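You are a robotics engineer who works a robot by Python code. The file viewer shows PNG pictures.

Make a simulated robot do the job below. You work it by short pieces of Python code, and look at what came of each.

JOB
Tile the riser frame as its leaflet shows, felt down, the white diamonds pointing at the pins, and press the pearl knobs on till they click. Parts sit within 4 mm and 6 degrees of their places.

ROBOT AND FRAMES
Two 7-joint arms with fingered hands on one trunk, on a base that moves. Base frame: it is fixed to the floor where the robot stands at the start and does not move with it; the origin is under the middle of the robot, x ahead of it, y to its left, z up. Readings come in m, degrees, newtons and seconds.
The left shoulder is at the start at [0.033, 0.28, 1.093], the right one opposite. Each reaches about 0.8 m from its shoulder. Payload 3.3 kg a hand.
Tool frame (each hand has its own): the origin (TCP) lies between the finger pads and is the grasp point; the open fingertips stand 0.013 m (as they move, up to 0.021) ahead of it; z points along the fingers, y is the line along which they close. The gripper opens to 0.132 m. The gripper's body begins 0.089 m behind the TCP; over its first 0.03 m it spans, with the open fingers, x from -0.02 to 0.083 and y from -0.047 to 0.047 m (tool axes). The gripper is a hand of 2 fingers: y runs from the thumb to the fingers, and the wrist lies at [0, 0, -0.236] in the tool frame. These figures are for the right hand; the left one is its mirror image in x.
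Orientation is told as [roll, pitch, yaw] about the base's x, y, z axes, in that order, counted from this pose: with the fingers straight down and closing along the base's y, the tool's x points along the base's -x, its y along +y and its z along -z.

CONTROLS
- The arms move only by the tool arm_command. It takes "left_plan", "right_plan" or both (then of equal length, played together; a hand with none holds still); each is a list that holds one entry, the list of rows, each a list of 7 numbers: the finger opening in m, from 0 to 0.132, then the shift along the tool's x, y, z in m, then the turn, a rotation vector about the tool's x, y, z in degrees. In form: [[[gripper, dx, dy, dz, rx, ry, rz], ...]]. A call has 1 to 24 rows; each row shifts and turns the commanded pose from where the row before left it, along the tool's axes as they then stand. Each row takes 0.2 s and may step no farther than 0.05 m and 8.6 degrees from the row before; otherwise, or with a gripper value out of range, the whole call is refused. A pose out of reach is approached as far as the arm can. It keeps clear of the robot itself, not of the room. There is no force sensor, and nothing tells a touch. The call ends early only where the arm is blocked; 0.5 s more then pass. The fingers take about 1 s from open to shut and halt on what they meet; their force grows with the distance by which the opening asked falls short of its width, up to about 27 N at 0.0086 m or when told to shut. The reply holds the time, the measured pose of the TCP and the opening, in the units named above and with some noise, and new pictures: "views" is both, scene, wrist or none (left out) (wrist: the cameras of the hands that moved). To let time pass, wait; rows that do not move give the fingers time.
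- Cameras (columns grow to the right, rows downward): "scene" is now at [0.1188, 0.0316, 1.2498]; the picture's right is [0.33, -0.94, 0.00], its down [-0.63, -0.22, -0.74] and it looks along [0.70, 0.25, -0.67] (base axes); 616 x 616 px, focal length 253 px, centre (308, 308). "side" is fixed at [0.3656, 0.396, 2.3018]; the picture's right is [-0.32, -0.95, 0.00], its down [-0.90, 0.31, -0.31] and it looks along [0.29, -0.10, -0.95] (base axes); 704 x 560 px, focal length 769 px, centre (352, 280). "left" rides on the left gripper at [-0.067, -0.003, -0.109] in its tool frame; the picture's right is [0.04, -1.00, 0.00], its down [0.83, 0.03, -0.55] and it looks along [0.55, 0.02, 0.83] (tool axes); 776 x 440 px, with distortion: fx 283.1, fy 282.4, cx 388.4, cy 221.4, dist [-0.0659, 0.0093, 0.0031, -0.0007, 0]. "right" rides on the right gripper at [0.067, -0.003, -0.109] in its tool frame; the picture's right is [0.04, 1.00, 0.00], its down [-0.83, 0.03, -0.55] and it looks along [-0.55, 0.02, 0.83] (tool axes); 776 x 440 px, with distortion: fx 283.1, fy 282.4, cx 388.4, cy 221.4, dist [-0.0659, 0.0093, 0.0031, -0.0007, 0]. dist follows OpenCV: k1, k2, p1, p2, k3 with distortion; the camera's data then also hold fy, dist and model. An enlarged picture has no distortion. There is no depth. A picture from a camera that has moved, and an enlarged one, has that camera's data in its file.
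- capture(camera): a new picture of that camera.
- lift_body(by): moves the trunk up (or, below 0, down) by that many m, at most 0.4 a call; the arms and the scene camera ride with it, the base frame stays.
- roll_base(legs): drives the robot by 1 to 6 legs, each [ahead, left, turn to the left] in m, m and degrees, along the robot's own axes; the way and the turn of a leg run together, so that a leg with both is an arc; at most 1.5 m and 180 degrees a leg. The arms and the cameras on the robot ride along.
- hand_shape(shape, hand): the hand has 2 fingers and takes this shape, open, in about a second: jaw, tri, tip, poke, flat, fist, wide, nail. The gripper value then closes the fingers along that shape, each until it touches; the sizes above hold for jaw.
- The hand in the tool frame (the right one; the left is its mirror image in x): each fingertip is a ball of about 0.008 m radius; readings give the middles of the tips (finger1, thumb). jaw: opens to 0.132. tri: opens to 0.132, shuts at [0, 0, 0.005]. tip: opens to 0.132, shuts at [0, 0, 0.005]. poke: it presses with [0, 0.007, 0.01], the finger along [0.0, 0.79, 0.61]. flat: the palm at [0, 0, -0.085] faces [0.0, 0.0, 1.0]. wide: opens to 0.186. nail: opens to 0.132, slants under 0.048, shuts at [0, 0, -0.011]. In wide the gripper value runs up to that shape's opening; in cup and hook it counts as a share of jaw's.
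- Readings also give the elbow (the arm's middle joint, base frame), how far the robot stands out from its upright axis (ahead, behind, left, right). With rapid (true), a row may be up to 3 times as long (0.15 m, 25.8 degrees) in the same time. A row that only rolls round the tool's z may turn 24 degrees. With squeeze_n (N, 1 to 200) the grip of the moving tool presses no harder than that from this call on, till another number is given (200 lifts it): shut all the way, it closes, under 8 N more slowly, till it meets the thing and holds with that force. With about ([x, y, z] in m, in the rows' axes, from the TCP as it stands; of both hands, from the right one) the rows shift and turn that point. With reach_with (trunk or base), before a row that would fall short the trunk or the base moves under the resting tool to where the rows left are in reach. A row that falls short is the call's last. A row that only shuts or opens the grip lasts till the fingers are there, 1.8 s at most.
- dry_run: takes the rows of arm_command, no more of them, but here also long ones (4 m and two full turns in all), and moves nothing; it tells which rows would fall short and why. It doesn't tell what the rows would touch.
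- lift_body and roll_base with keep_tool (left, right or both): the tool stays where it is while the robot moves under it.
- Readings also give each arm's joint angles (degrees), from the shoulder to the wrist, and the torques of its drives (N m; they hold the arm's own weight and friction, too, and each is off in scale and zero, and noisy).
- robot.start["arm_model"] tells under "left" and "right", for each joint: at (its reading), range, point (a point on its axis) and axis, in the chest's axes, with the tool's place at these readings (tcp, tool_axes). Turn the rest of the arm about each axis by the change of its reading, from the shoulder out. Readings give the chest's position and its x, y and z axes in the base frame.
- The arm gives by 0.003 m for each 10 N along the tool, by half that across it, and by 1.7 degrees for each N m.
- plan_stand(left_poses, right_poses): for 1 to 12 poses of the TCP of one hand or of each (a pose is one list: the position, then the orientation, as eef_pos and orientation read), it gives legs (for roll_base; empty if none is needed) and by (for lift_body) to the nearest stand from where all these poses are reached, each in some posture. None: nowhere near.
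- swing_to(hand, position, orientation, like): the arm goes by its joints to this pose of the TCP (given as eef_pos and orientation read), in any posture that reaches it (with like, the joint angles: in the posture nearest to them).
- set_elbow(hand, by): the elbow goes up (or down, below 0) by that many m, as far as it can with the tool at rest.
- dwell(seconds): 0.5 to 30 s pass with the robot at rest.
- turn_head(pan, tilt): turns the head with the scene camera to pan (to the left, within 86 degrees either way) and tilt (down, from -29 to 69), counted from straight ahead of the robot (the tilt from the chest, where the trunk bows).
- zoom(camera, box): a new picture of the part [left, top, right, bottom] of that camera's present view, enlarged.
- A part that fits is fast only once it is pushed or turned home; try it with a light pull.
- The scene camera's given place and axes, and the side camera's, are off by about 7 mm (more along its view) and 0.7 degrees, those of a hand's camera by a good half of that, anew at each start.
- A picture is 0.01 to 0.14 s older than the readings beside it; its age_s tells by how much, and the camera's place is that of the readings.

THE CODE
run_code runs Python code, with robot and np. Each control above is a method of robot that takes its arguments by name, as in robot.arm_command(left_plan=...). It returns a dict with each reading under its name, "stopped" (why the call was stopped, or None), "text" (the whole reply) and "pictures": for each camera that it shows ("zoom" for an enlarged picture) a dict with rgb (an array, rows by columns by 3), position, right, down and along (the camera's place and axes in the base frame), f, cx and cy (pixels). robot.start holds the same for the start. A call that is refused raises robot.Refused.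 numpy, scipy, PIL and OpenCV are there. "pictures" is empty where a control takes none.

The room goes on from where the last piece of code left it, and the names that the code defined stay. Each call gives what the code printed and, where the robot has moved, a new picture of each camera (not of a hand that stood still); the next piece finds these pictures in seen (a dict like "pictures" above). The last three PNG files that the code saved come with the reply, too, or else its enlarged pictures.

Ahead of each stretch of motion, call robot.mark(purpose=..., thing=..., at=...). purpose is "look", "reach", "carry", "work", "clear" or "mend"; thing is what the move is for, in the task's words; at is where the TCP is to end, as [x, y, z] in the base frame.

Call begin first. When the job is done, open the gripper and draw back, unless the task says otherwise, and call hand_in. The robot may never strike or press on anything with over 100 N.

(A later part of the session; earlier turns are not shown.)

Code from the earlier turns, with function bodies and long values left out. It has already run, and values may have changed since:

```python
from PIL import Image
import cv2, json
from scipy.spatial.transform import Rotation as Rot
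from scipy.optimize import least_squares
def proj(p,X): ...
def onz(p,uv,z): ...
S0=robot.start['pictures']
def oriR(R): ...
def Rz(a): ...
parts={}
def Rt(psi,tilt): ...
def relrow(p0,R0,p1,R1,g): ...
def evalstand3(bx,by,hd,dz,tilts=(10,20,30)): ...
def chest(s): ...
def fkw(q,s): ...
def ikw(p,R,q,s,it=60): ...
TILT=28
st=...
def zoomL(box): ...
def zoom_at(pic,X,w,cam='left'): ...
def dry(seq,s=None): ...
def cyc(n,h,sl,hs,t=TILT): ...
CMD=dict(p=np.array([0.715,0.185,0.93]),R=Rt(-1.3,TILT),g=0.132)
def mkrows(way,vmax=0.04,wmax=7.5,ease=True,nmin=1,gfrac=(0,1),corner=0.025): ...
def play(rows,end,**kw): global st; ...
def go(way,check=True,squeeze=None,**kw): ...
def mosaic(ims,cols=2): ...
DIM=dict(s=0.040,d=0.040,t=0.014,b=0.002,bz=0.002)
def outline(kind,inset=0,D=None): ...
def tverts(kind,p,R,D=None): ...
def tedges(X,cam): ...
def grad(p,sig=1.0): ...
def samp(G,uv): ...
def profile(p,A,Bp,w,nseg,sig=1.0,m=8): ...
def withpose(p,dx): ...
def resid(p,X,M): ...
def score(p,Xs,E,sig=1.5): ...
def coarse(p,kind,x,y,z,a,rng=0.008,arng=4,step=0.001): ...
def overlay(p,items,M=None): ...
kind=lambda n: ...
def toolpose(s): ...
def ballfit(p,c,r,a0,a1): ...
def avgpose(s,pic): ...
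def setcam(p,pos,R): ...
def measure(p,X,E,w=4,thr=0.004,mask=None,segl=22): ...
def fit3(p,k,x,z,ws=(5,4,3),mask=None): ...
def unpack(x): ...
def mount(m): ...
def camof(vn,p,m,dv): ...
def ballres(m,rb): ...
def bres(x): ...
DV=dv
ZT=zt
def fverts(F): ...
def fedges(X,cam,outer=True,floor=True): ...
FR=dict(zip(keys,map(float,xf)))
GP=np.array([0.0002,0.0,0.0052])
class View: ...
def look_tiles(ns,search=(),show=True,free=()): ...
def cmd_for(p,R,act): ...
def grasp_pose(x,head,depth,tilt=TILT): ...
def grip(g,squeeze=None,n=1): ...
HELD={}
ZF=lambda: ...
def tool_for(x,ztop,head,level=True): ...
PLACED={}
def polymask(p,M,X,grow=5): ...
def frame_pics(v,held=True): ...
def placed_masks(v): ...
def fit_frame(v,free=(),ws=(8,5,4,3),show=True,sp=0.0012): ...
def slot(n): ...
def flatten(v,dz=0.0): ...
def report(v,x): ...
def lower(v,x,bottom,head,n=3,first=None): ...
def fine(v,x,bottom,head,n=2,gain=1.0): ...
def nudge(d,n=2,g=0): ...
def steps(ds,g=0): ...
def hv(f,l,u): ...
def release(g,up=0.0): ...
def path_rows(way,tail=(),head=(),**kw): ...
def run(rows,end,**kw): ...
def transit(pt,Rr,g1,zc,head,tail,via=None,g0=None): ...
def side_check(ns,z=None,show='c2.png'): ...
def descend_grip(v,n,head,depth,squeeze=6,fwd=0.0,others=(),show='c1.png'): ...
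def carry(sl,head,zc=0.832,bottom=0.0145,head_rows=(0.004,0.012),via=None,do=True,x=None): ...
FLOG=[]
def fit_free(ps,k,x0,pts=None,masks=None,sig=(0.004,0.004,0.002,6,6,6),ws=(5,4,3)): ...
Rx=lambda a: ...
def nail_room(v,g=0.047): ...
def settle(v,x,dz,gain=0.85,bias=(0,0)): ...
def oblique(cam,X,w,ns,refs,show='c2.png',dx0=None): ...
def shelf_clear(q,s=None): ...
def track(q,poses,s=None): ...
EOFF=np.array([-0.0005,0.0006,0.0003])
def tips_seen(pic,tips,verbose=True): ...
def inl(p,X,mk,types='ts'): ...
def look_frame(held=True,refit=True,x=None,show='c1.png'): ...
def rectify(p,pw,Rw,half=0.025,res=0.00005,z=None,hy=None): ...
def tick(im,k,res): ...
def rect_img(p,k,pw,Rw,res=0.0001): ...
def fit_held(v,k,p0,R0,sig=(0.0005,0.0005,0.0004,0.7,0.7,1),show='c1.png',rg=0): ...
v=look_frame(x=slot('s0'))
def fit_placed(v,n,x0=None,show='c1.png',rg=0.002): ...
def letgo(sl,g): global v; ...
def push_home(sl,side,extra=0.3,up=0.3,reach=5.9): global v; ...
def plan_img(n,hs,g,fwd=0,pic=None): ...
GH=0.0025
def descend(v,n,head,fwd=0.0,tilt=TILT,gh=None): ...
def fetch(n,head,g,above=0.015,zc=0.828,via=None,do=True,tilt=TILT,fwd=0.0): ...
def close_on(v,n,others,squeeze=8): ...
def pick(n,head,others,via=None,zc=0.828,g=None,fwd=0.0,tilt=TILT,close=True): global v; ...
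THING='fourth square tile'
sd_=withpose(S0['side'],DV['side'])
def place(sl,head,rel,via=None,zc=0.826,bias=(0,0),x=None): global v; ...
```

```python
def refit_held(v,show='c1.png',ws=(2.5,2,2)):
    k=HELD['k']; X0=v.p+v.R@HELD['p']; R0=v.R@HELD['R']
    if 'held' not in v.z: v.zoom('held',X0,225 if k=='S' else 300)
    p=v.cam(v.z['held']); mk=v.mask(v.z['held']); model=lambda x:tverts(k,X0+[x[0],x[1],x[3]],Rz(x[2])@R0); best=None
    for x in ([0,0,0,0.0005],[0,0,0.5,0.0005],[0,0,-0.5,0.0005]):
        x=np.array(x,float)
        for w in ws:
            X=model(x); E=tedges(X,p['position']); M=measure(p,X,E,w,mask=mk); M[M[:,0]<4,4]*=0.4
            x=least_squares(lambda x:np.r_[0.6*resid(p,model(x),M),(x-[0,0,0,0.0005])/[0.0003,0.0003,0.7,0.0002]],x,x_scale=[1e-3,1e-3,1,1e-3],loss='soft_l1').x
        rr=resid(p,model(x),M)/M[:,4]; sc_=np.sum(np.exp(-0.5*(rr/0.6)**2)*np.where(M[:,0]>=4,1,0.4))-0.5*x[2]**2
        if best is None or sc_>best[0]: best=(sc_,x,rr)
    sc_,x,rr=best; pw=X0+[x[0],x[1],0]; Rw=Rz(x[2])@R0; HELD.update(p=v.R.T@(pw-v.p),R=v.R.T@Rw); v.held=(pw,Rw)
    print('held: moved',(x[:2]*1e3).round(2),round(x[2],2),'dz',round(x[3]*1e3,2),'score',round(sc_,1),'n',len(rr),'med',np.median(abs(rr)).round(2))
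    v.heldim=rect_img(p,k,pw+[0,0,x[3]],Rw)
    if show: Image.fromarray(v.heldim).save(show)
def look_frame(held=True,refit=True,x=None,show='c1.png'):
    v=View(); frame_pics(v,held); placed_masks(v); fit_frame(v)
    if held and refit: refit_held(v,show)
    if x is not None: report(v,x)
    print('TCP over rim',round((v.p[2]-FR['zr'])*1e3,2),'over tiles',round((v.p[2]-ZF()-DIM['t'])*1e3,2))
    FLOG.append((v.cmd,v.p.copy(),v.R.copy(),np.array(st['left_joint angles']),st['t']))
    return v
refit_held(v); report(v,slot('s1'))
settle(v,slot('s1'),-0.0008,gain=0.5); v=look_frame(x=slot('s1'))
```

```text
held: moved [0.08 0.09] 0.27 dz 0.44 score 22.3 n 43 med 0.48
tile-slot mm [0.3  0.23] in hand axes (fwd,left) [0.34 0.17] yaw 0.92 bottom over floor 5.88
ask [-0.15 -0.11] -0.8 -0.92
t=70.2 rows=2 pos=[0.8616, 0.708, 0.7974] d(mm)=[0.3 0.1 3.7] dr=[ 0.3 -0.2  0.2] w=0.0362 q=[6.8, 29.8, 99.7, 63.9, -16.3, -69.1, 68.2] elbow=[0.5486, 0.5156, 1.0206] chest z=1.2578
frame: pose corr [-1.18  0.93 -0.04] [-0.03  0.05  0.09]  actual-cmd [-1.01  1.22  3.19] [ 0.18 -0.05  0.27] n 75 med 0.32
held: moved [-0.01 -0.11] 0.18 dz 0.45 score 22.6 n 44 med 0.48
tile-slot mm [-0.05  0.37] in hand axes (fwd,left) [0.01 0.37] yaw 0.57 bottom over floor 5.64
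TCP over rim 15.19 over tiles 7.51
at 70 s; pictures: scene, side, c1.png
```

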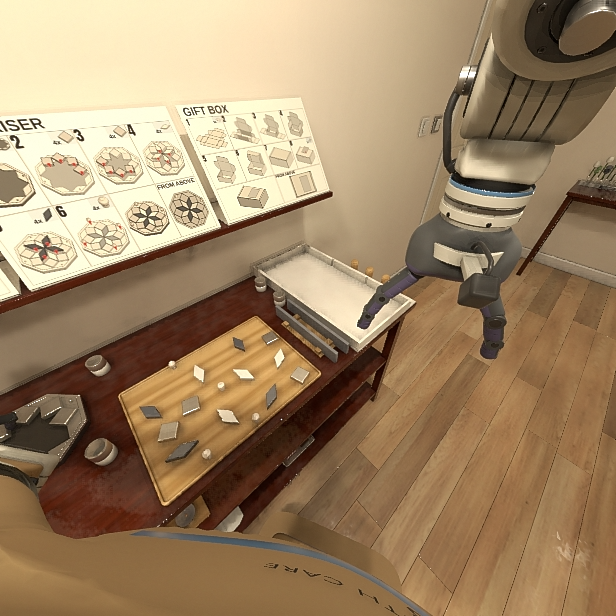

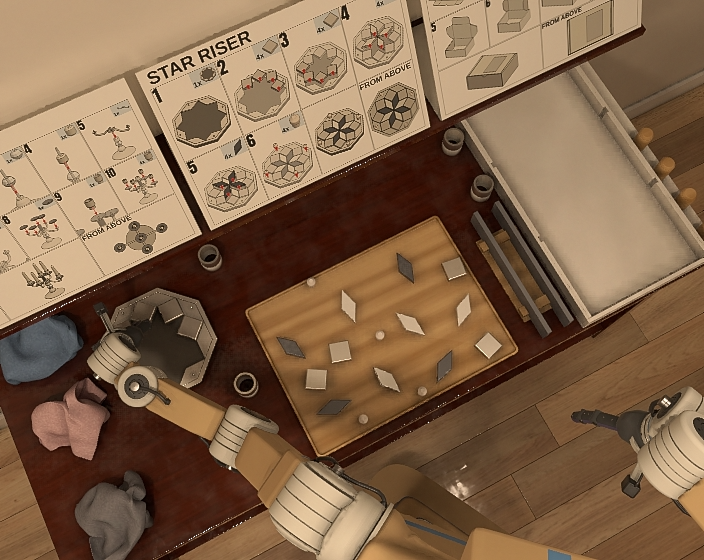

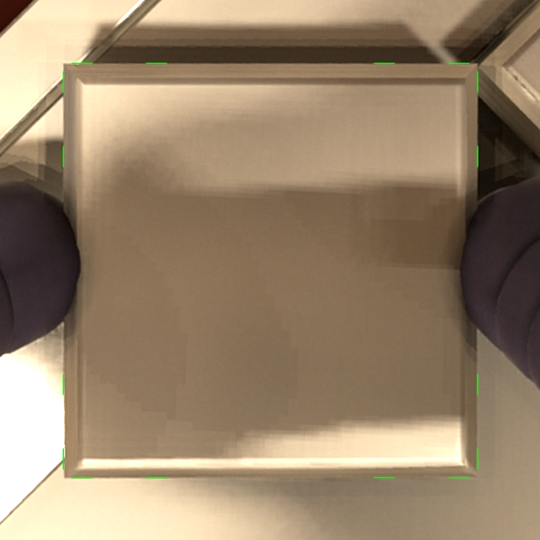

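```python
steps([hv(0,-0.45,0),hv(0,0,-0.4)]); v=look_frame(x=slot('s1'))
```

```text
t=70.7 rows=2 pos=[0.8616, 0.7081, 0.7974] d(mm)=[0.2 0.6 4.1] dr=[ 0.3 -0.   0.2] w=0.0362 q=[6.8, 29.8, 99.6, 63.8, -16.2, -69.0, 68.3] elbow=[0.5486, 0.5156, 1.0206] chest z=1.2577
frame: pose corr [-1.16  1.01 -0.2 ] [-0.01  0.02  0.14]  actual-cmd [-1.06  1.79  3.43] [ 0.28 -0.01  0.29] n 67 med 0.3
held: moved [ 0.01 -0.09] 0.08 dz 0.45 score 22.3 n 44 med 0.47
tile-slot mm [-0.02  0.4 ] in hand axes (fwd,left) [0.05 0.4 ] yaw 0.67 bottom over floor 5.49
TCP over rim 15.03 over tiles 7.36
at 71 s; pictures: scene, side, c1.png
```

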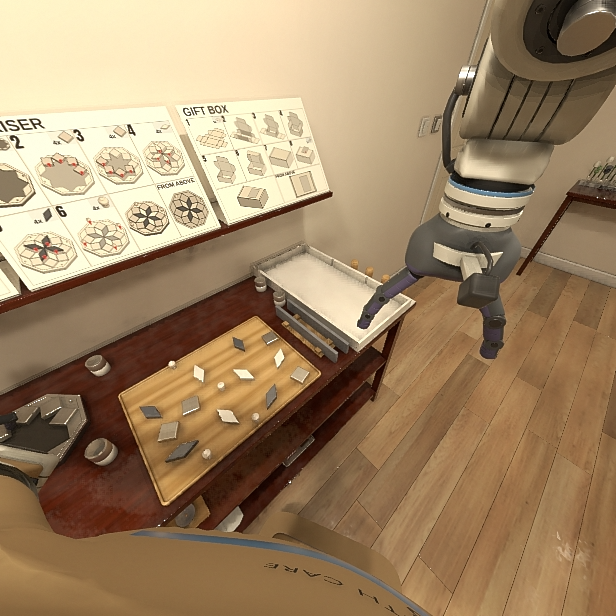

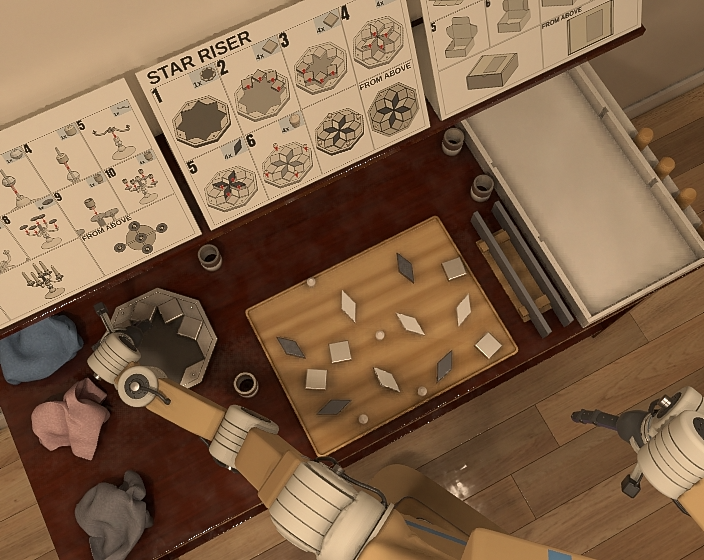

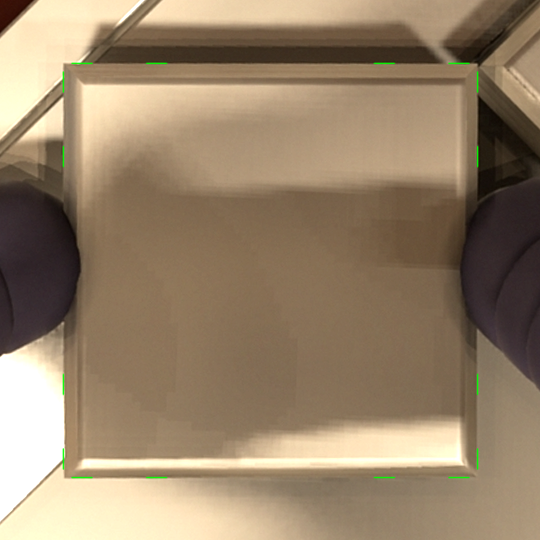

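```python
steps([hv(0,0,1.2),hv(0,-0.25,0)]); v=look_frame(x=slot('s1'))
```

```text
t=71.3 rows=2 pos=[0.8615, 0.7079, 0.7975] d(mm)=[0.  0.7 3. ] dr=[ 0.3 -0.   0.2] w=0.0361 q=[6.8, 29.6, 99.6, 64.1, -16.3, -69.2, 68.3] elbow=[0.5459, 0.5148, 1.0195] chest z=1.2577
frame: pose corr [-1.1   1.01 -0.19] [-0.01  0.01  0.12]  actual-cmd [-1.14  1.83  2.34] [ 0.28 -0.01  0.26] n 69 med 0.34
held: moved [0.01 0.06] -0.04 dz 0.44 score 22.6 n 44 med 0.49
tile-slot mm [-0.04  0.26] in hand axes (fwd,left) [0.   0.26] yaw 0.6 bottom over floor 5.59
TCP over rim 15.14 over tiles 7.46
at 71 s; pictures: scene, side, c1.png
```

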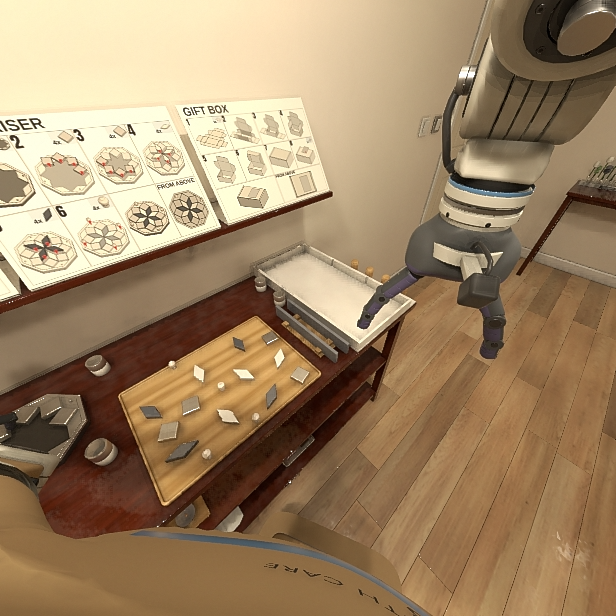

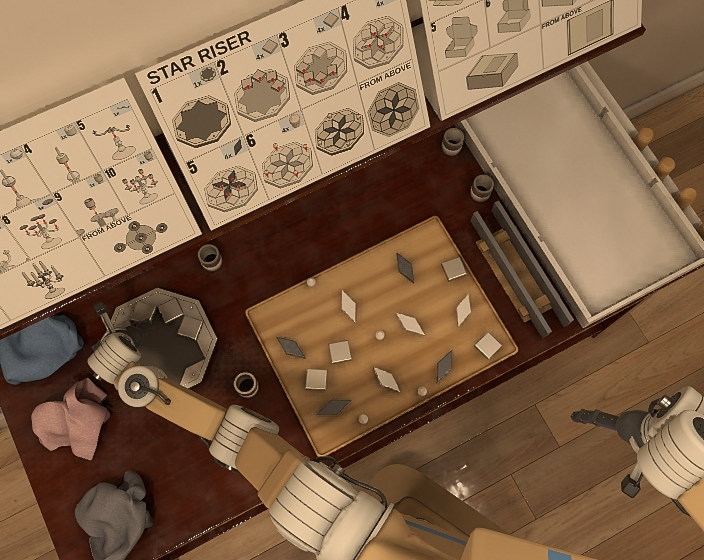

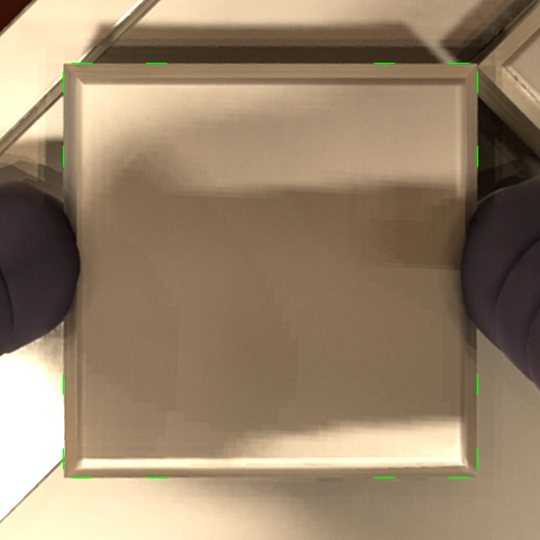

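```python
def letgo(sl,gs):
    global v
    pw=v.p+v.R@HELD['p']; x0=np.array([pw[0],pw[1],slot(sl)[2]])
    robot.mark(purpose='clear',thing=THING,at=list(map(float,CMD['p']+[0,0,0.02])))
    r=play([[g,0,0,0,0,0,0] for g in gs],(CMD['p'],CMD['R'],gs[-1])); print(r['left_fingertips'])
    HELD['on']=False; PLACED[sl]=x0; v=look_frame(held=False); PLACED[sl],_=fit_placed(v,sl,x0)
    print('moved on release (fwd,left)',(Rz(-oriR(v.R)[2])[:2,:2]@(PLACED[sl]-x0)[:2]*1e3).round(2))
letgo('s1',[0.0375,0.0407,0.044])
```

```text
t=72.6 rows=3 pos=[0.8619, 0.7072, 0.7956] d(mm)=[ 0.4 -0.   1.1] dr=[0.2 0.  0.2] w=0.0424 q=[6.9, 29.6, 99.8, 64.1, -16.4, -69.3, 68.2] elbow=[0.5459, 0.5148, 1.0195] chest z=1.2577
[[-0.0002, 0.0269, 0.0054], [0.0, -0.031, 0.0051]]
frame: pose corr [-1.23  0.62  0.28] [-0.03  0.01  0.06]  actual-cmd [-1.49  1.04  2.02] [0.14 0.08 0.21] n 80 med 0.33
TCP over rim 14.82 over tiles 7.14
s1 off (radial,ccw) mm [ 0.19 -0.41] yaw -0.25 n 48 med 0.47
moved on release (fwd,left) [ 0.43 -0.42]
at 73 s; pictures: scene, left, side, c1.png
```

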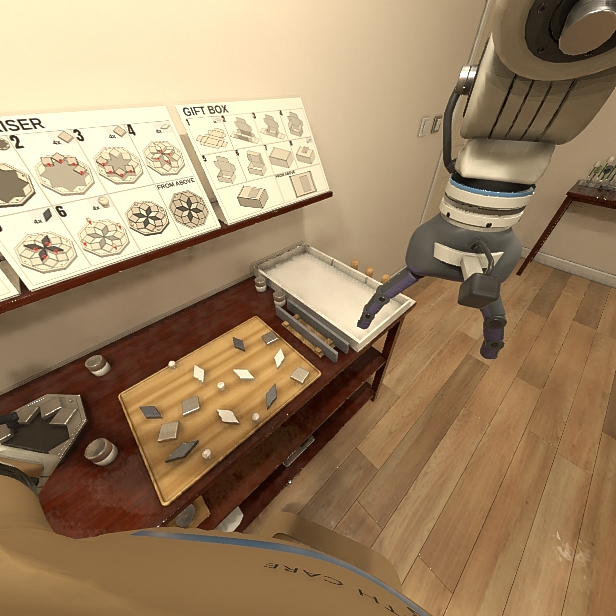

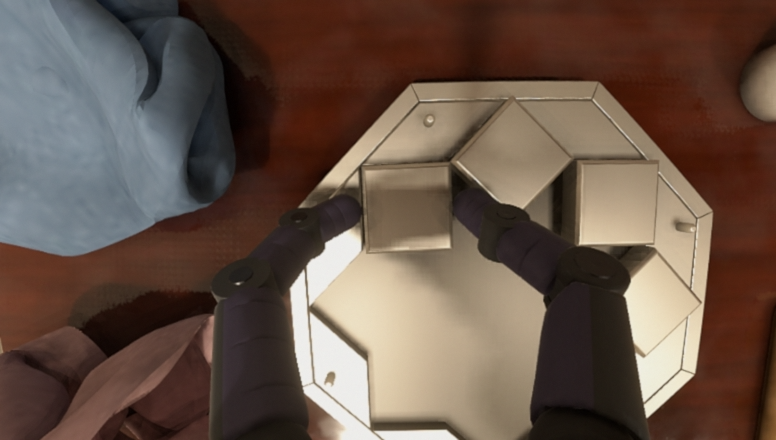

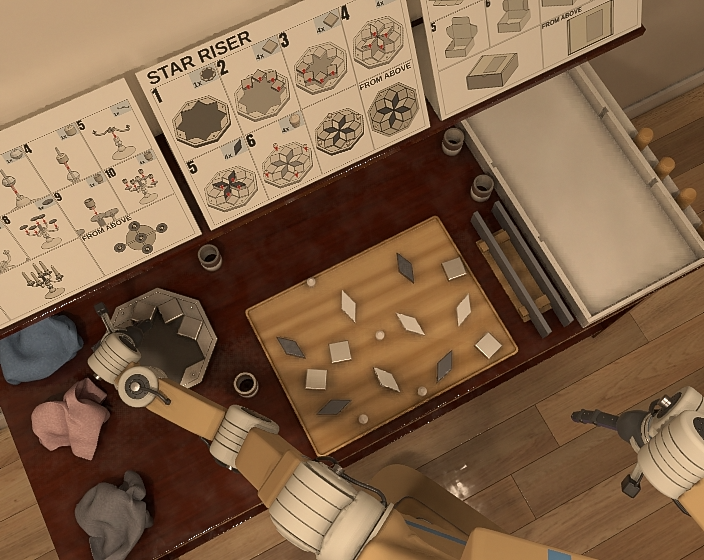

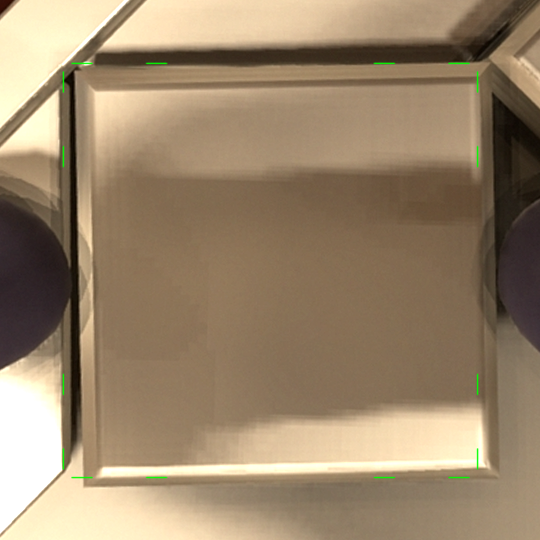

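```python
from scipy.ndimage import maximum_filter1d
def side_resp(p,k,pw,Rw,mk,offs,z):
    o=outline(k); G=grad(p,1.0); H,W=p['rgb'].shape[:2]; out=[]
    for i in range(4):
        a,b=o[i],o[(i+1)%4]; d=(b-a)/np.linalg.norm(b-a); n=np.array([d[1],-d[0]])
        t=np.linspace(0.12,0.88,24) if k=='S' else (np.linspace(0.25,0.92,24) if i%2==0 else np.linspace(0.08,0.75,24))
        P=a+t[:,None,None]*(b-a)+offs[None,:,None]*n; P=np.concatenate([P,np.full(P.shape[:2]+(1,),z)],-1)
        uv=proj(p,P.reshape(-1,3)@Rw.T+pw).reshape(len(t),-1,2); e=uv[-1,len(offs)//2]-uv[0,len(offs)//2]; e/=np.linalg.norm(e)
        g=samp(G,uv)@np.array([-e[1],e[0]]); ui=np.clip(uv.astype(int),0,[W-1,H-1]); ok=(mk[ui[...,1],ui[...,0]]==0)&(uv[...,0]>3)&(uv[...,0]<W-3)&(uv[...,1]>3)&(uv[...,1]<H-3)
        ok=ok[:,abs(offs+0.001)<0.002].mean(1)>0.85; segs=[s for s in np.array_split(np.arange(len(t)),6) if ok[s].all()]
        r=np.array([np.linalg.norm(g[s].mean(0),axis=-1) for s in segs]).reshape(len(segs),len(offs))
        out.append((n,np.log1p(np.minimum(r,0.06)/0.004).sum(0)/np.sqrt(6*max(len(segs),1)),len(segs)))
    return out
def search_tile(p,k,pw,R0,mk,rg=0.0025,arng=2.5,sp=0.003,sa=3):
    st_=0.00005; offs=np.arange(-rg-0.0052,rg+0.0012,st_); ds=np.arange(-rg,rg+1e-9,st_); best=None
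    ix=lambda o:np.clip(np.round((o-offs[0])/st_).astype(int),0,len(offs)-1)
    for a in np.arange(-arng,arng+1e-6,0.25):
        Rw=Rz(a)@R0; A=side_resp(p,k,pw,Rw,mk,offs,-DIM['bz']); B_=side_resp(p,k,pw,Rw,mk,offs,0); tot=-0.5*(a/sa)**2; D=[]
        for i in (0,1):
            s=-0.5*(ds/sp)**2
            for j,sg in ((i,1),(i+2,-1)):
                v_=p['position']-pw; v_/=np.linalg.norm(v_); lean=(Rw@np.r_[A[j][0],0])@v_
                s=s+(1.0 if lean>-0.55 else 0.3)*maximum_filter1d(A[j][1],3)[ix(sg*ds)]+0.7*maximum_filter1d(B_[j][1],11)[ix(sg*ds-DIM['b']+0.0001)]-1.0*maximum_filter1d(B_[j][1],33)[ix(sg*ds-DIM['b']-0.0014)]
            tot+=s.max(); D.append(ds[s.argmax()])
        if best is None or tot>best[0]: best=(tot,a,Rw@np.r_[np.linalg.solve(np.array([A[0][0],A[1][0]]),D),0],[x[2] for x in A])
    return best
def fit_placed(v,n,x0=None,show='c1.png',rg=0.0025,arng=2.5):
    k=kind(n); x0=np.array(slot(n) if x0 is None else x0,float); zt=ZF()+DIM['t']+0.0004; c=v.cam(v.full0); X=np.array([x0[0],x0[1],zt]); dist=(X-c['position'])@c['along']
    p=v.zoom(n,X,min(500,max(135,283*(0.105 if k=='S' else 0.145)/dist))); mk=v.mask(v.z[n])
    if HELD.get('on'): polymask(p,mk,tverts(HELD['k'],v.p+v.R@HELD['p'],v.R@HELD['R']))
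    model=lambda x:tverts(k,np.array([x[0],x[1],zt]),Rz(x[2])); E=[e for e in tedges(model(x0),p['position']) if e[2] in 'ts']
    tot,a,d,ns=search_tile(p,k,X,Rz(x0[2]),mk,rg,arng); x=x0+[d[0],d[1],a]; x1=x.copy()
    for w_ in (2,2):
        M=measure(p,model(x),E,w_,mask=mk); M[M[:,0]<4,4]*=0.4
        x=least_squares(lambda x:np.r_[0.6*resid(p,model(x),M),(x-x1)/[0.0002,0.0002,0.3]],x,x_scale=[1e-3,1e-3,1],loss='soft_l1').x
    s=slot(n); rr=resid(p,model(x),M); an=np.arctan2(s[1]-FR['y'],s[0]-FR['x'])
    print(n,'off (radial,ccw) mm',(Rz(-np.degrees(an))[:2,:2]@(x[:2]-s[:2])*1e3).round(2),'yaw',round(x[2]-s[2],2),'seen',ns,'score',round(tot,1),'med',np.median(abs(rr)).round(2))
    hd=oriR(v.R)[2]; per=90 if k=='S' else 180; a=hd+(x[2]-hd+per/2)%per-per/2
    im=rect_img(p,k,np.array([x[0],x[1],zt]),Rz(a)); cv2.putText(im,n,(3,18),0,0.7,(0,255,255),2)
    if show: Image.fromarray(im).save(show)
    return x,im
ims=[]
for n in ('s1','s0','s7'): PLACED[n],im=fit_placed(v,n,show=None); ims.append(im)
Image.fromarray(mosaic(ims,3)).save('c0.png')
```

```text
s1 off (radial,ccw) mm [-1.2  -1.31] yaw 0.79 seen [6, 6, 6, 3] score 12.3 med 0.38
s0 off (radial,ccw) mm [ 0.72 -0.43] yaw 0.36 seen [2, 3, 6, 6] score 12.2 med 0.28
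s7 off (radial,ccw) mm [ 0.42 -0.27] yaw -0.23 seen [4, 4, 6, 6] score 11.3 med 0.42
at 73 s; pictures: c0.png
```

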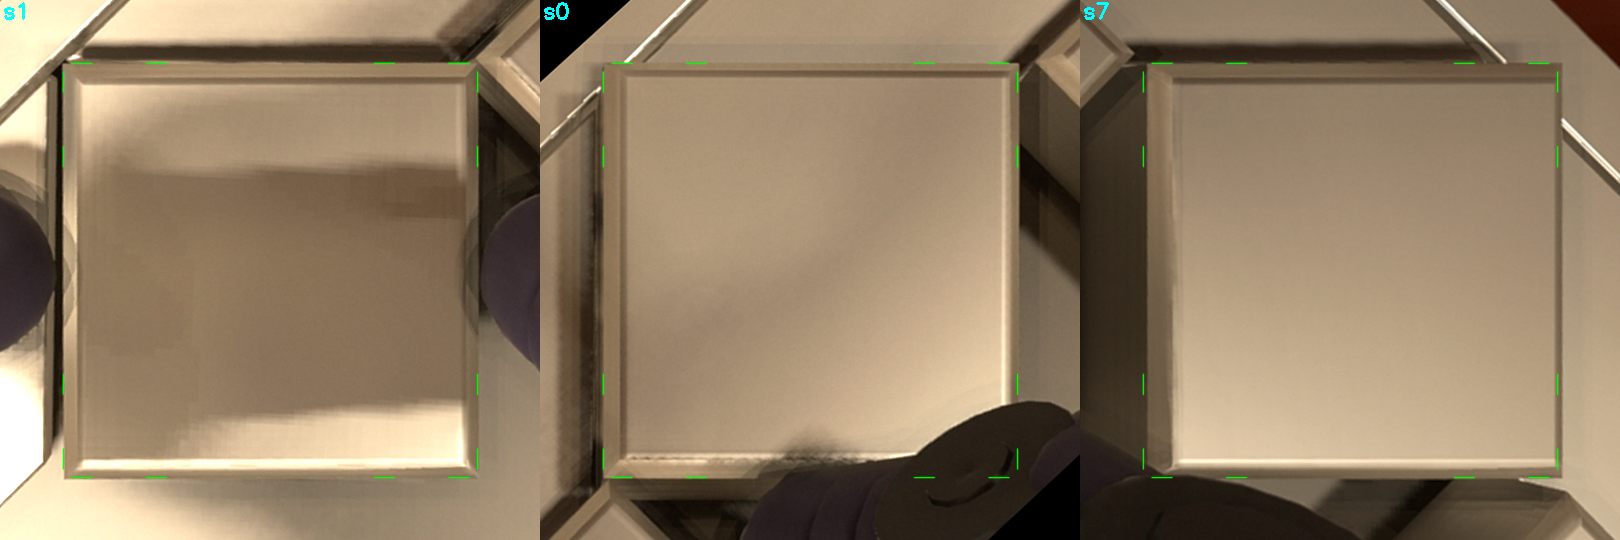

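```python
push_home('s1',-1,extra=0.5,up=1.2,reach=5.3)
```

```text
ball [  0.1 -30.5   2.8] tile off [ 0.08 -1.77  0.  ] move 4.17
t=73.7 rows=3 pos=[0.8599, 0.7107, 0.7975] d(mm)=[-0.9 -0.6  1.8] dr=[0.1 0.1 0.2] w=0.0453 q=[6.7, 30.2, 100.7, 63.6, -16.7, -69.6, 67.9] elbow=[0.5486, 0.515, 1.0187] chest z=1.2589
frame: pose corr [-0.73  0.51 -0.24] [-0.03  0.05  0.04]  actual-cmd [-2.11  1.07  1.75] [0.02 0.15 0.22] n 99 med 0.46
TCP over rim 15.75 over tiles 8.07
s1 off (radial,ccw) mm [0.33 0.03] yaw 0.19 seen [6, 2, 6, 6] score 12.2 med 0.32
at 74 s; pictures: scene, left, side, c1.png
```

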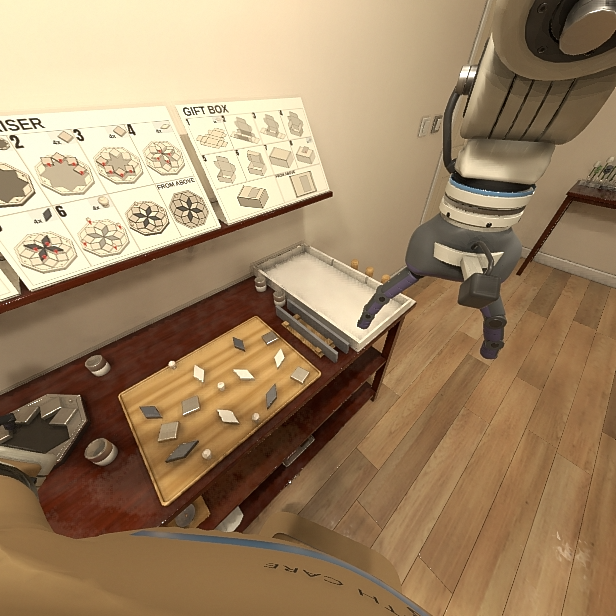

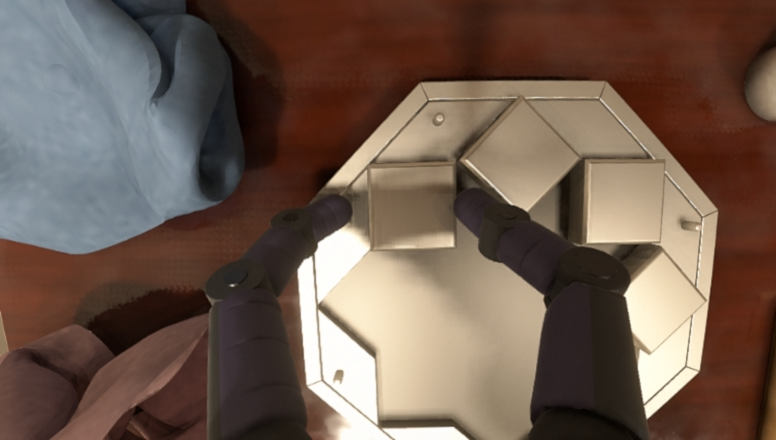

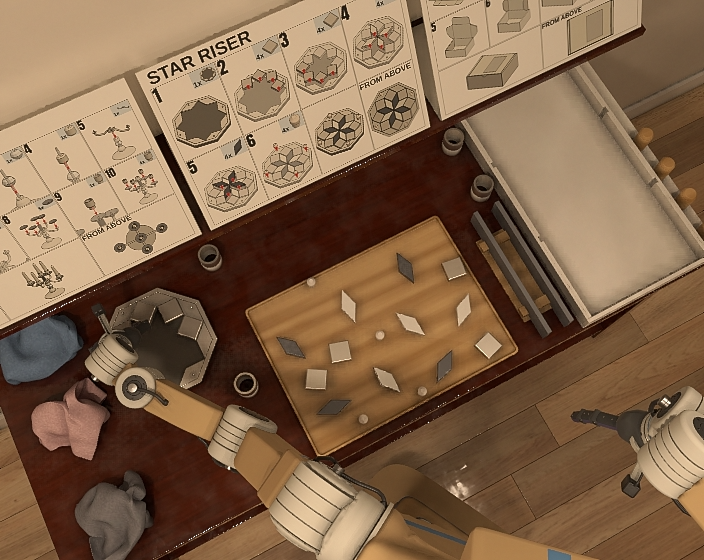

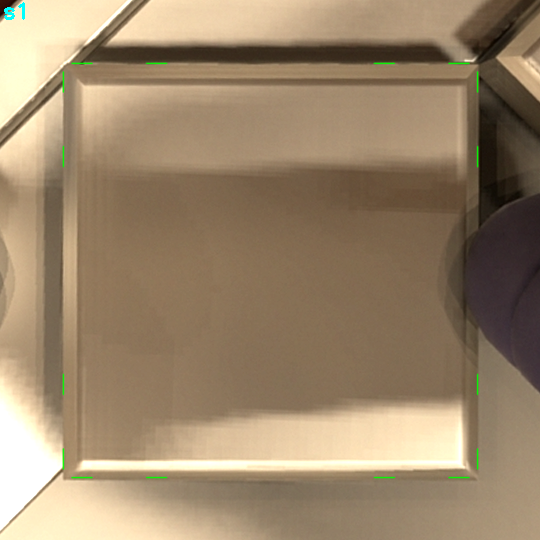

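```python
sh_=np.array([0.0008,-0.0007]); FR['x']+=sh_[0]; FR['y']+=sh_[1]
for n in PLACED: PLACED[n]=PLACED[n]+np.r_[sh_,0]
def refit_held(v,show='c1.png',rg=0.0008,arng=1.25):
    k=HELD['k']; X0=v.p+v.R@HELD['p']; R0=v.R@HELD['R']; up=np.array([0,0,0.0005])
    if 'held' not in v.z: v.zoom('held',X0,225 if k=='S' else 300)
    p=v.cam(v.z['held']); mk=v.mask(v.z['held']); model=lambda x:tverts(k,X0+up+[x[0],x[1],x[3]],Rz(x[2])@R0)
    tot,a,d,ns=search_tile(p,k,X0+up,R0,mk,rg,arng,sp=max(0.0006,rg),sa=max(1,arng)); x=np.array([d[0],d[1],a,0]); x1=x.copy()
    for w in (2,2):
        X=model(x); M=measure(p,X,tedges(X,p['position']),w,mask=mk); M[M[:,0]<4,4]*=0.4
        x=least_squares(lambda x:np.r_[0.6*resid(p,model(x),M),(x-x1)/[0.0002,0.0002,0.3,0.0003]],x,x_scale=[1e-3,1e-3,1,1e-3],loss='soft_l1').x
    rr=resid(p,model(x),M); pw=X0+[x[0],x[1],0]; Rw=Rz(x[2])@R0; HELD.update(p=v.R.T@(pw-v.p),R=v.R.T@Rw); v.held=(pw,Rw)
    print('held: moved',(x[:2]*1e3).round(2),round(x[2],2),'dz',round(x[3]*1e3,2),'in tool',(HELD['p']*1e3).round(2),'score',round(tot,1),'med',np.median(abs(rr)).round(2))
    v.heldim=rect_img(p,k,pw+up+[0,0,x[3]],Rw)
    if show: Image.fromarray(v.heldim).save(show)
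def close_on(v,n,others,squeeze=8):
    x=v.tiles[n]; r=grip(0,squeeze); print(r['left_fingertips'])
    v2=look_tiles(list(others),show=False) if len(others) else View(); per=90 if n[0]=='S' else 180
    HELD.update(k=kind(n),p=v2.R.T@(np.array([x[0],x[1],ZT])-v2.p),R=v2.R.T@Rz(x[2]+round((oriR(v2.R)[2]-x[2])/per)*per),on=True)
    refit_held(v2,rg=0.002,arng=2.5); print('TCP over top',round((v2.p[2]-ZT)*1e3,2)); parts.pop(n); return v2
THING='fifth square tile'
print(fetch('S2',parts['S2'][2]-90,0.051,do=False,via=(-0.03,0))); side_check(['S2'],show=None)
```

```text
('every row is in reach', 23)
side: S2 [0.784  0.0228 1.2586] [-0.07 -0.07 -0.  ] n 45 med 0.23
at 74 s; pictures: scene, side, 503_zoom.png
```

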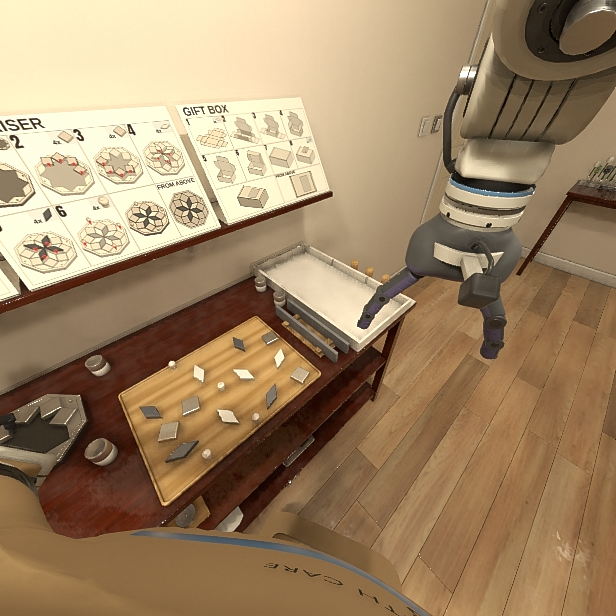

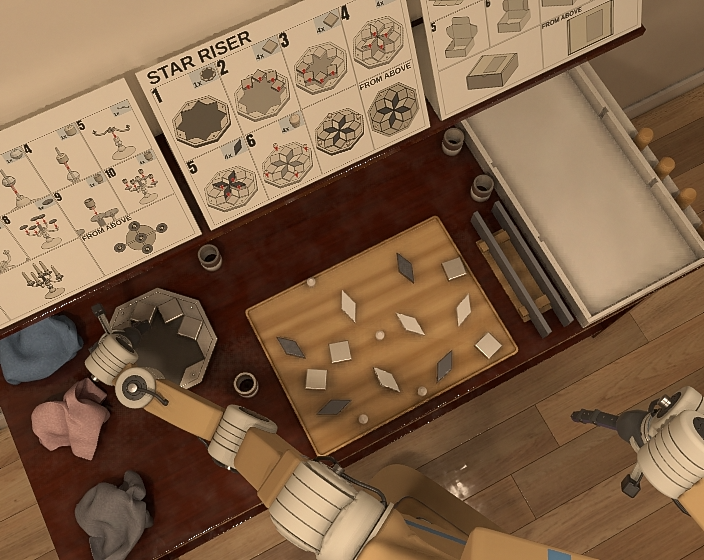

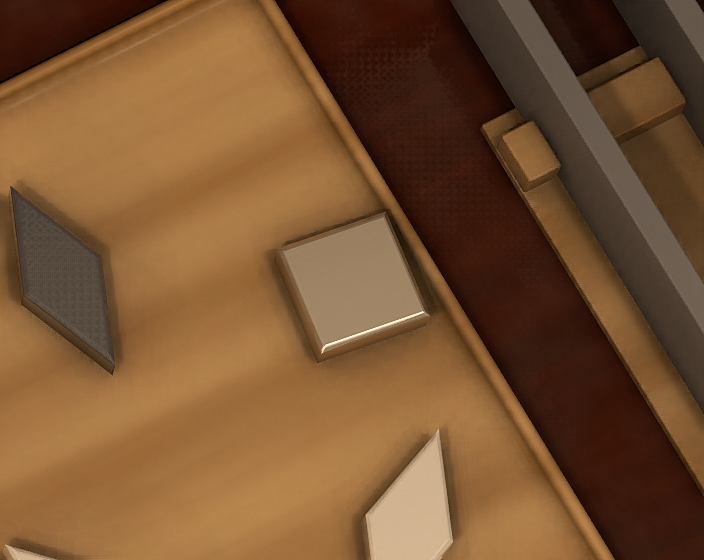

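```python
if pick('S2',parts['S2'][2]-90,['D1','W3','W2']):
    Image.open('c1.png').save('c2.png')
    print(carry('s2',-36,zc=0.826,do=False))
```

```text
t=79.4 rows=22 pos=[0.7841, 0.0241, 0.7959] d(mm)=[-0.4 -0.4 -0.2] dr=[ 0.1 -0.1 -0.1] w=0.0497 q=[43.6, 8.1, 28.8, 39.7, -27.8, -65.8, 52.9] elbow=[0.5701, 0.2892, 1.068] chest z=1.2581
pose corr [0.13 0.87 0.01] [-0.02  0.01 -0.1 ]  actual-cmd [-0.53  0.82 -0.13] [ 0.14 -0.14 -0.14]
  S2 [0.783  0.0233 1.0833] vs map [-1.09  0.43 -0.18] n 55 med 0.31
  D1 [0.8183 0.1194 9.3546] vs map [-0.14  0.04  0.02] n 39 med 0.67
  W3 [  0.6953   0.0327 -36.8011] vs map [ 1.16 -3.39 -0.09] n 31 med 0.38
  W2 [ 0.7003  0.1512 32.4981] vs map [-0.25  0.15  0.07] n 6 med 0.08
t=80.5 rows=3 pos=[0.7845, 0.0253, 0.7817] d(mm)=[1.1 0.6 0.5] dr=[ 0.2 -0.1 -0.1] w=0.0497 q=[44.2, 8.8, 27.9, 35.1, -25.7, -62.0, 50.8] elbow=[0.5743, 0.2928, 1.0691] chest z=1.2581
pose corr [-1.05  1.63 -0.55] [ 0.01  0.05 -0.07]  actual-cmd [-0.94  1.86  0.36] [ 0.19 -0.12 -0.12]
  S2 [0.7828 0.0241 1.0705] vs map [-0.2   0.83 -0.01] n 56 med 0.34
  D1 [0.8182 0.1203 9.2412] vs map [-0.31  0.99 -0.1 ] n 34 med 0.62
  W3 [  0.6947   0.034  -36.854 ] vs map [ 0.53 -2.12 -0.14] n 34 med 0.64
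  W2 [ 0.7007  0.1509 32.4619] vs map [ 0.09 -0.15  0.03] n 13 med 0.4
grip height 2.6
t=81.7 rows=1 pos=[0.7836, 0.0248, 0.7828] d(mm)=[0.2 0.1 1.6] dr=[ 0.2 -0.1 -0.1] w=0.0363 q=[44.2, 8.8, 27.8, 35.0, -25.6, -62.0, 50.7] elbow=[0.5743, 0.2928, 1.0691] chest z=1.2581
[[-0.0003, 0.0273, 0.0047], [-0.0001, -0.0262, 0.0042]]
pose corr [ 0.26  0.08 -0.6 ] [ 0.06 -0.02  0.04]  actual-cmd [-0.48  0.04  0.46] [ 0.26 -0.12 -0.05]
  D1 [0.8185 0.1194 9.2845] vs map [ 0.05  0.06 -0.05] n 33 med 0.67
  W3 [  0.6932   0.0364 -36.8013] vs map [-0.94  0.27 -0.09] n 36 med 0.43
  W2 [ 0.7008  0.1502 32.3555] vs map [ 0.22 -0.8  -0.08] n 13 med 0.75
held: moved [ 0.8 -1.1] -0.18 dz -0.11 in tool [-0.25  0.56  3.29] score 11.0 med 0.15
TCP over top 2.79
('every row is in reach', 22)
at 82 s; pictures: scene, left, side, c0.png, c1.png, c2.png
```

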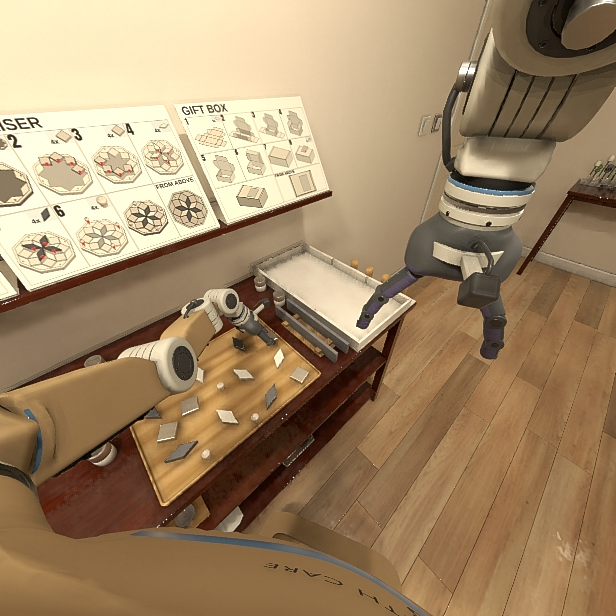

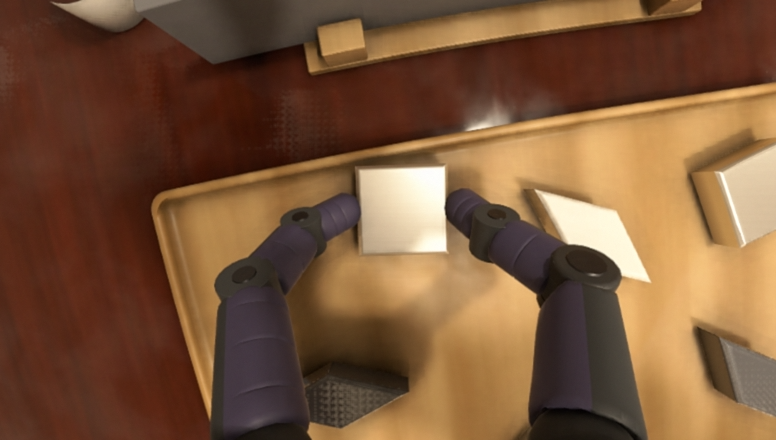

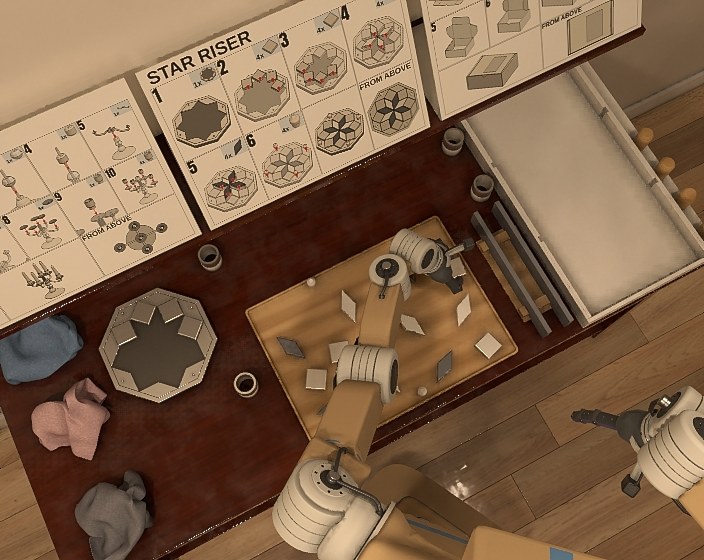

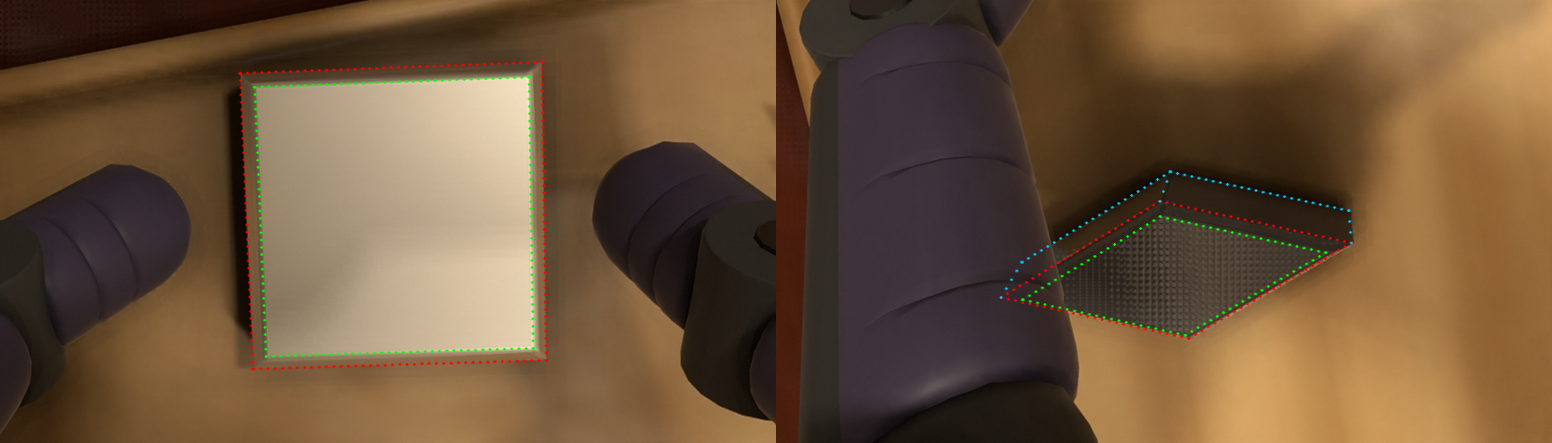

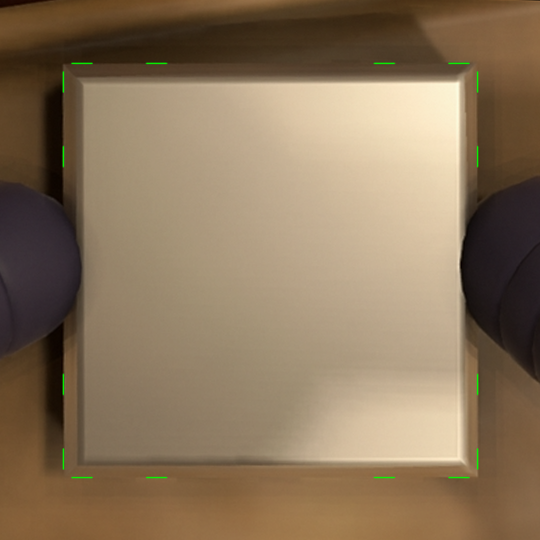

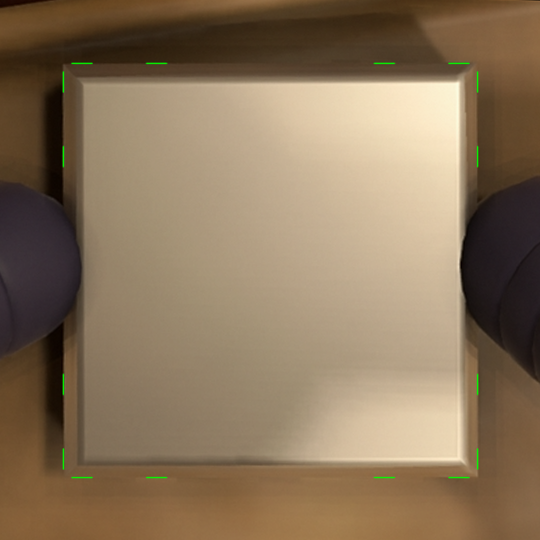

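```python
place('s2',-36,FR['zr']+0.0161)
```

```text
t=87.2 rows=22 pos=[0.8086, 0.7197, 0.8072] d(mm)=[ 0.5 -0.5  0.8] dr=[-0.1 -0.   0.1] w=0.0363 q=[-0.1, 43.8, 129.6, 44.3, -33.8, -86.6, 21.9] elbow=[0.5616, 0.5744, 1.0631] chest z=1.2576
shelf [0.151 0.075]
frame: pose corr [-0.42 -0.    0.41] [-0.02  0.05  0.11]  actual-cmd [ 0.58 -0.14  1.55] [-0.14 -0.01  0.05] n 89 med 0.54
held: moved [ 0.27 -0.01] 0.14 dz -0.0 in tool [-0.46  0.71  3.39] score 9.2 med 0.15
tile-slot mm [ 1.36 -0.76] in hand axes (fwd,left) [1.54 0.17] yaw 0.19 bottom over floor 15.75
TCP over rim 26.21 over tiles 18.53
ask [-1.08  0.61] -10.11 0
t=88.2 rows=3 pos=[0.808, 0.7208, 0.7967] d(mm)=[1.  0.  0.4] dr=[-0.1 -0.1 -0.2] w=0.0363 q=[-1.9, 43.8, 129.8, 41.0, -32.3, -83.7, 20.3] elbow=[0.5571, 0.581, 1.0646] chest z=1.2576
frame: pose corr [-0.08  0.07 -0.07] [0.   0.02 0.18]  actual-cmd [0.18 0.77 0.99] [-0.08 -0.03 -0.01] n 80 med 0.55
held: moved [-0.04 -0.02] -0.02 dz -0.03 in tool [-0.44  0.66  3.38] score 10.0 med 0.2
tile-slot mm [-0.17  0.74] in hand axes (fwd,left) [-0.57  0.51] yaw 0.11 bottom over floor 5.08
TCP over rim 15.54 over tiles 7.86
at 88 s; pictures: scene, left, side, c1.png
```

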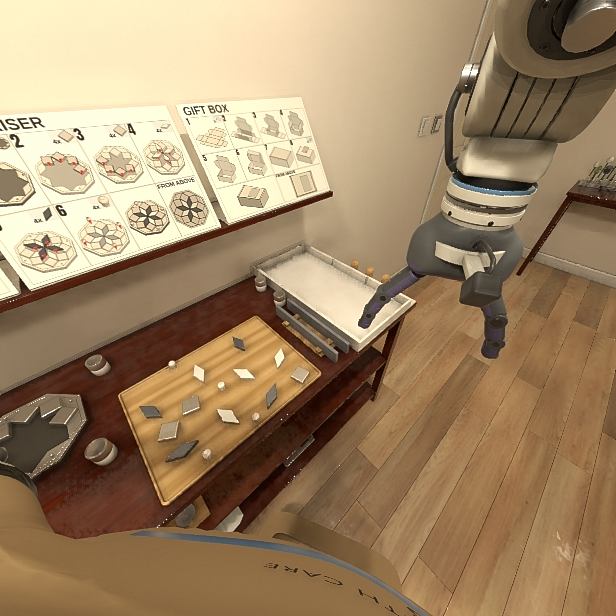

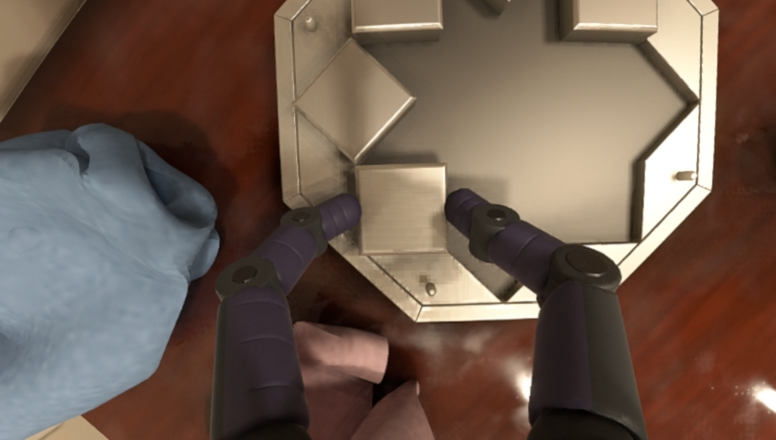

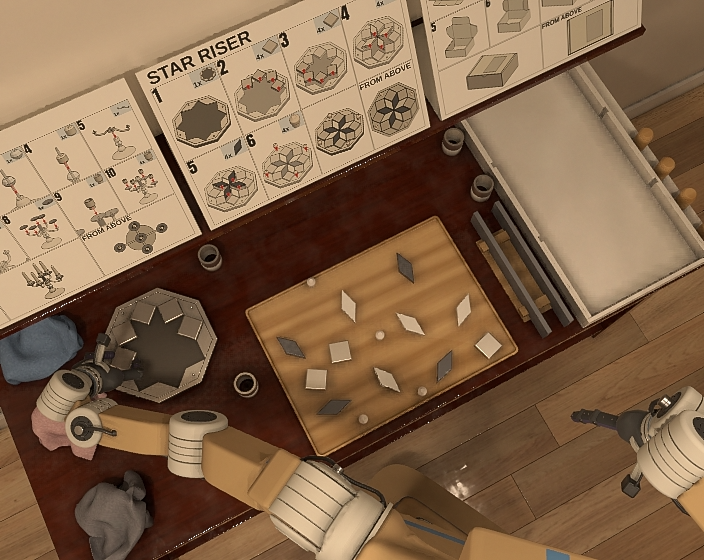

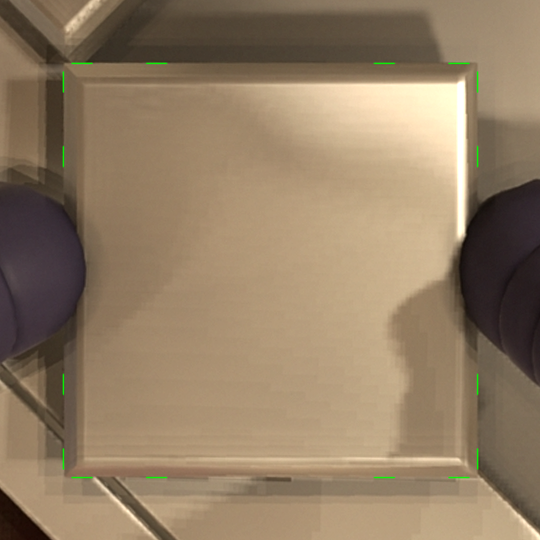

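```python
letgo('s2',[0.0375,0.0407,0.044])
```

```text
t=89.5 rows=3 pos=[0.8078, 0.7207, 0.7967] d(mm)=[ 0.8 -0.1  0.4] dr=[-0.1 -0.  -0.2] w=0.0444 q=[-1.8, 43.8, 129.7, 41.1, -32.3, -83.7, 20.4] elbow=[0.5571, 0.581, 1.0646] chest z=1.2576
[[-0.0003, 0.0309, 0.0048], [-0.0001, -0.0298, 0.0047]]
frame: pose corr [0.04 0.1  0.01] [-0.01  0.02  0.16]  actual-cmd [0.13 0.7  1.02] [-0.06  0.02 -0.02] n 83 med 0.54
TCP over rim 15.58 over tiles 7.9
s2 off (radial,ccw) mm [0.29 0.02] yaw 0.69 seen [6, 6, 6, 6] score 14.0 med 0.24
moved on release (fwd,left) [ 0.35 -0.32]
at 90 s; pictures: scene, left, side, c1.png
```

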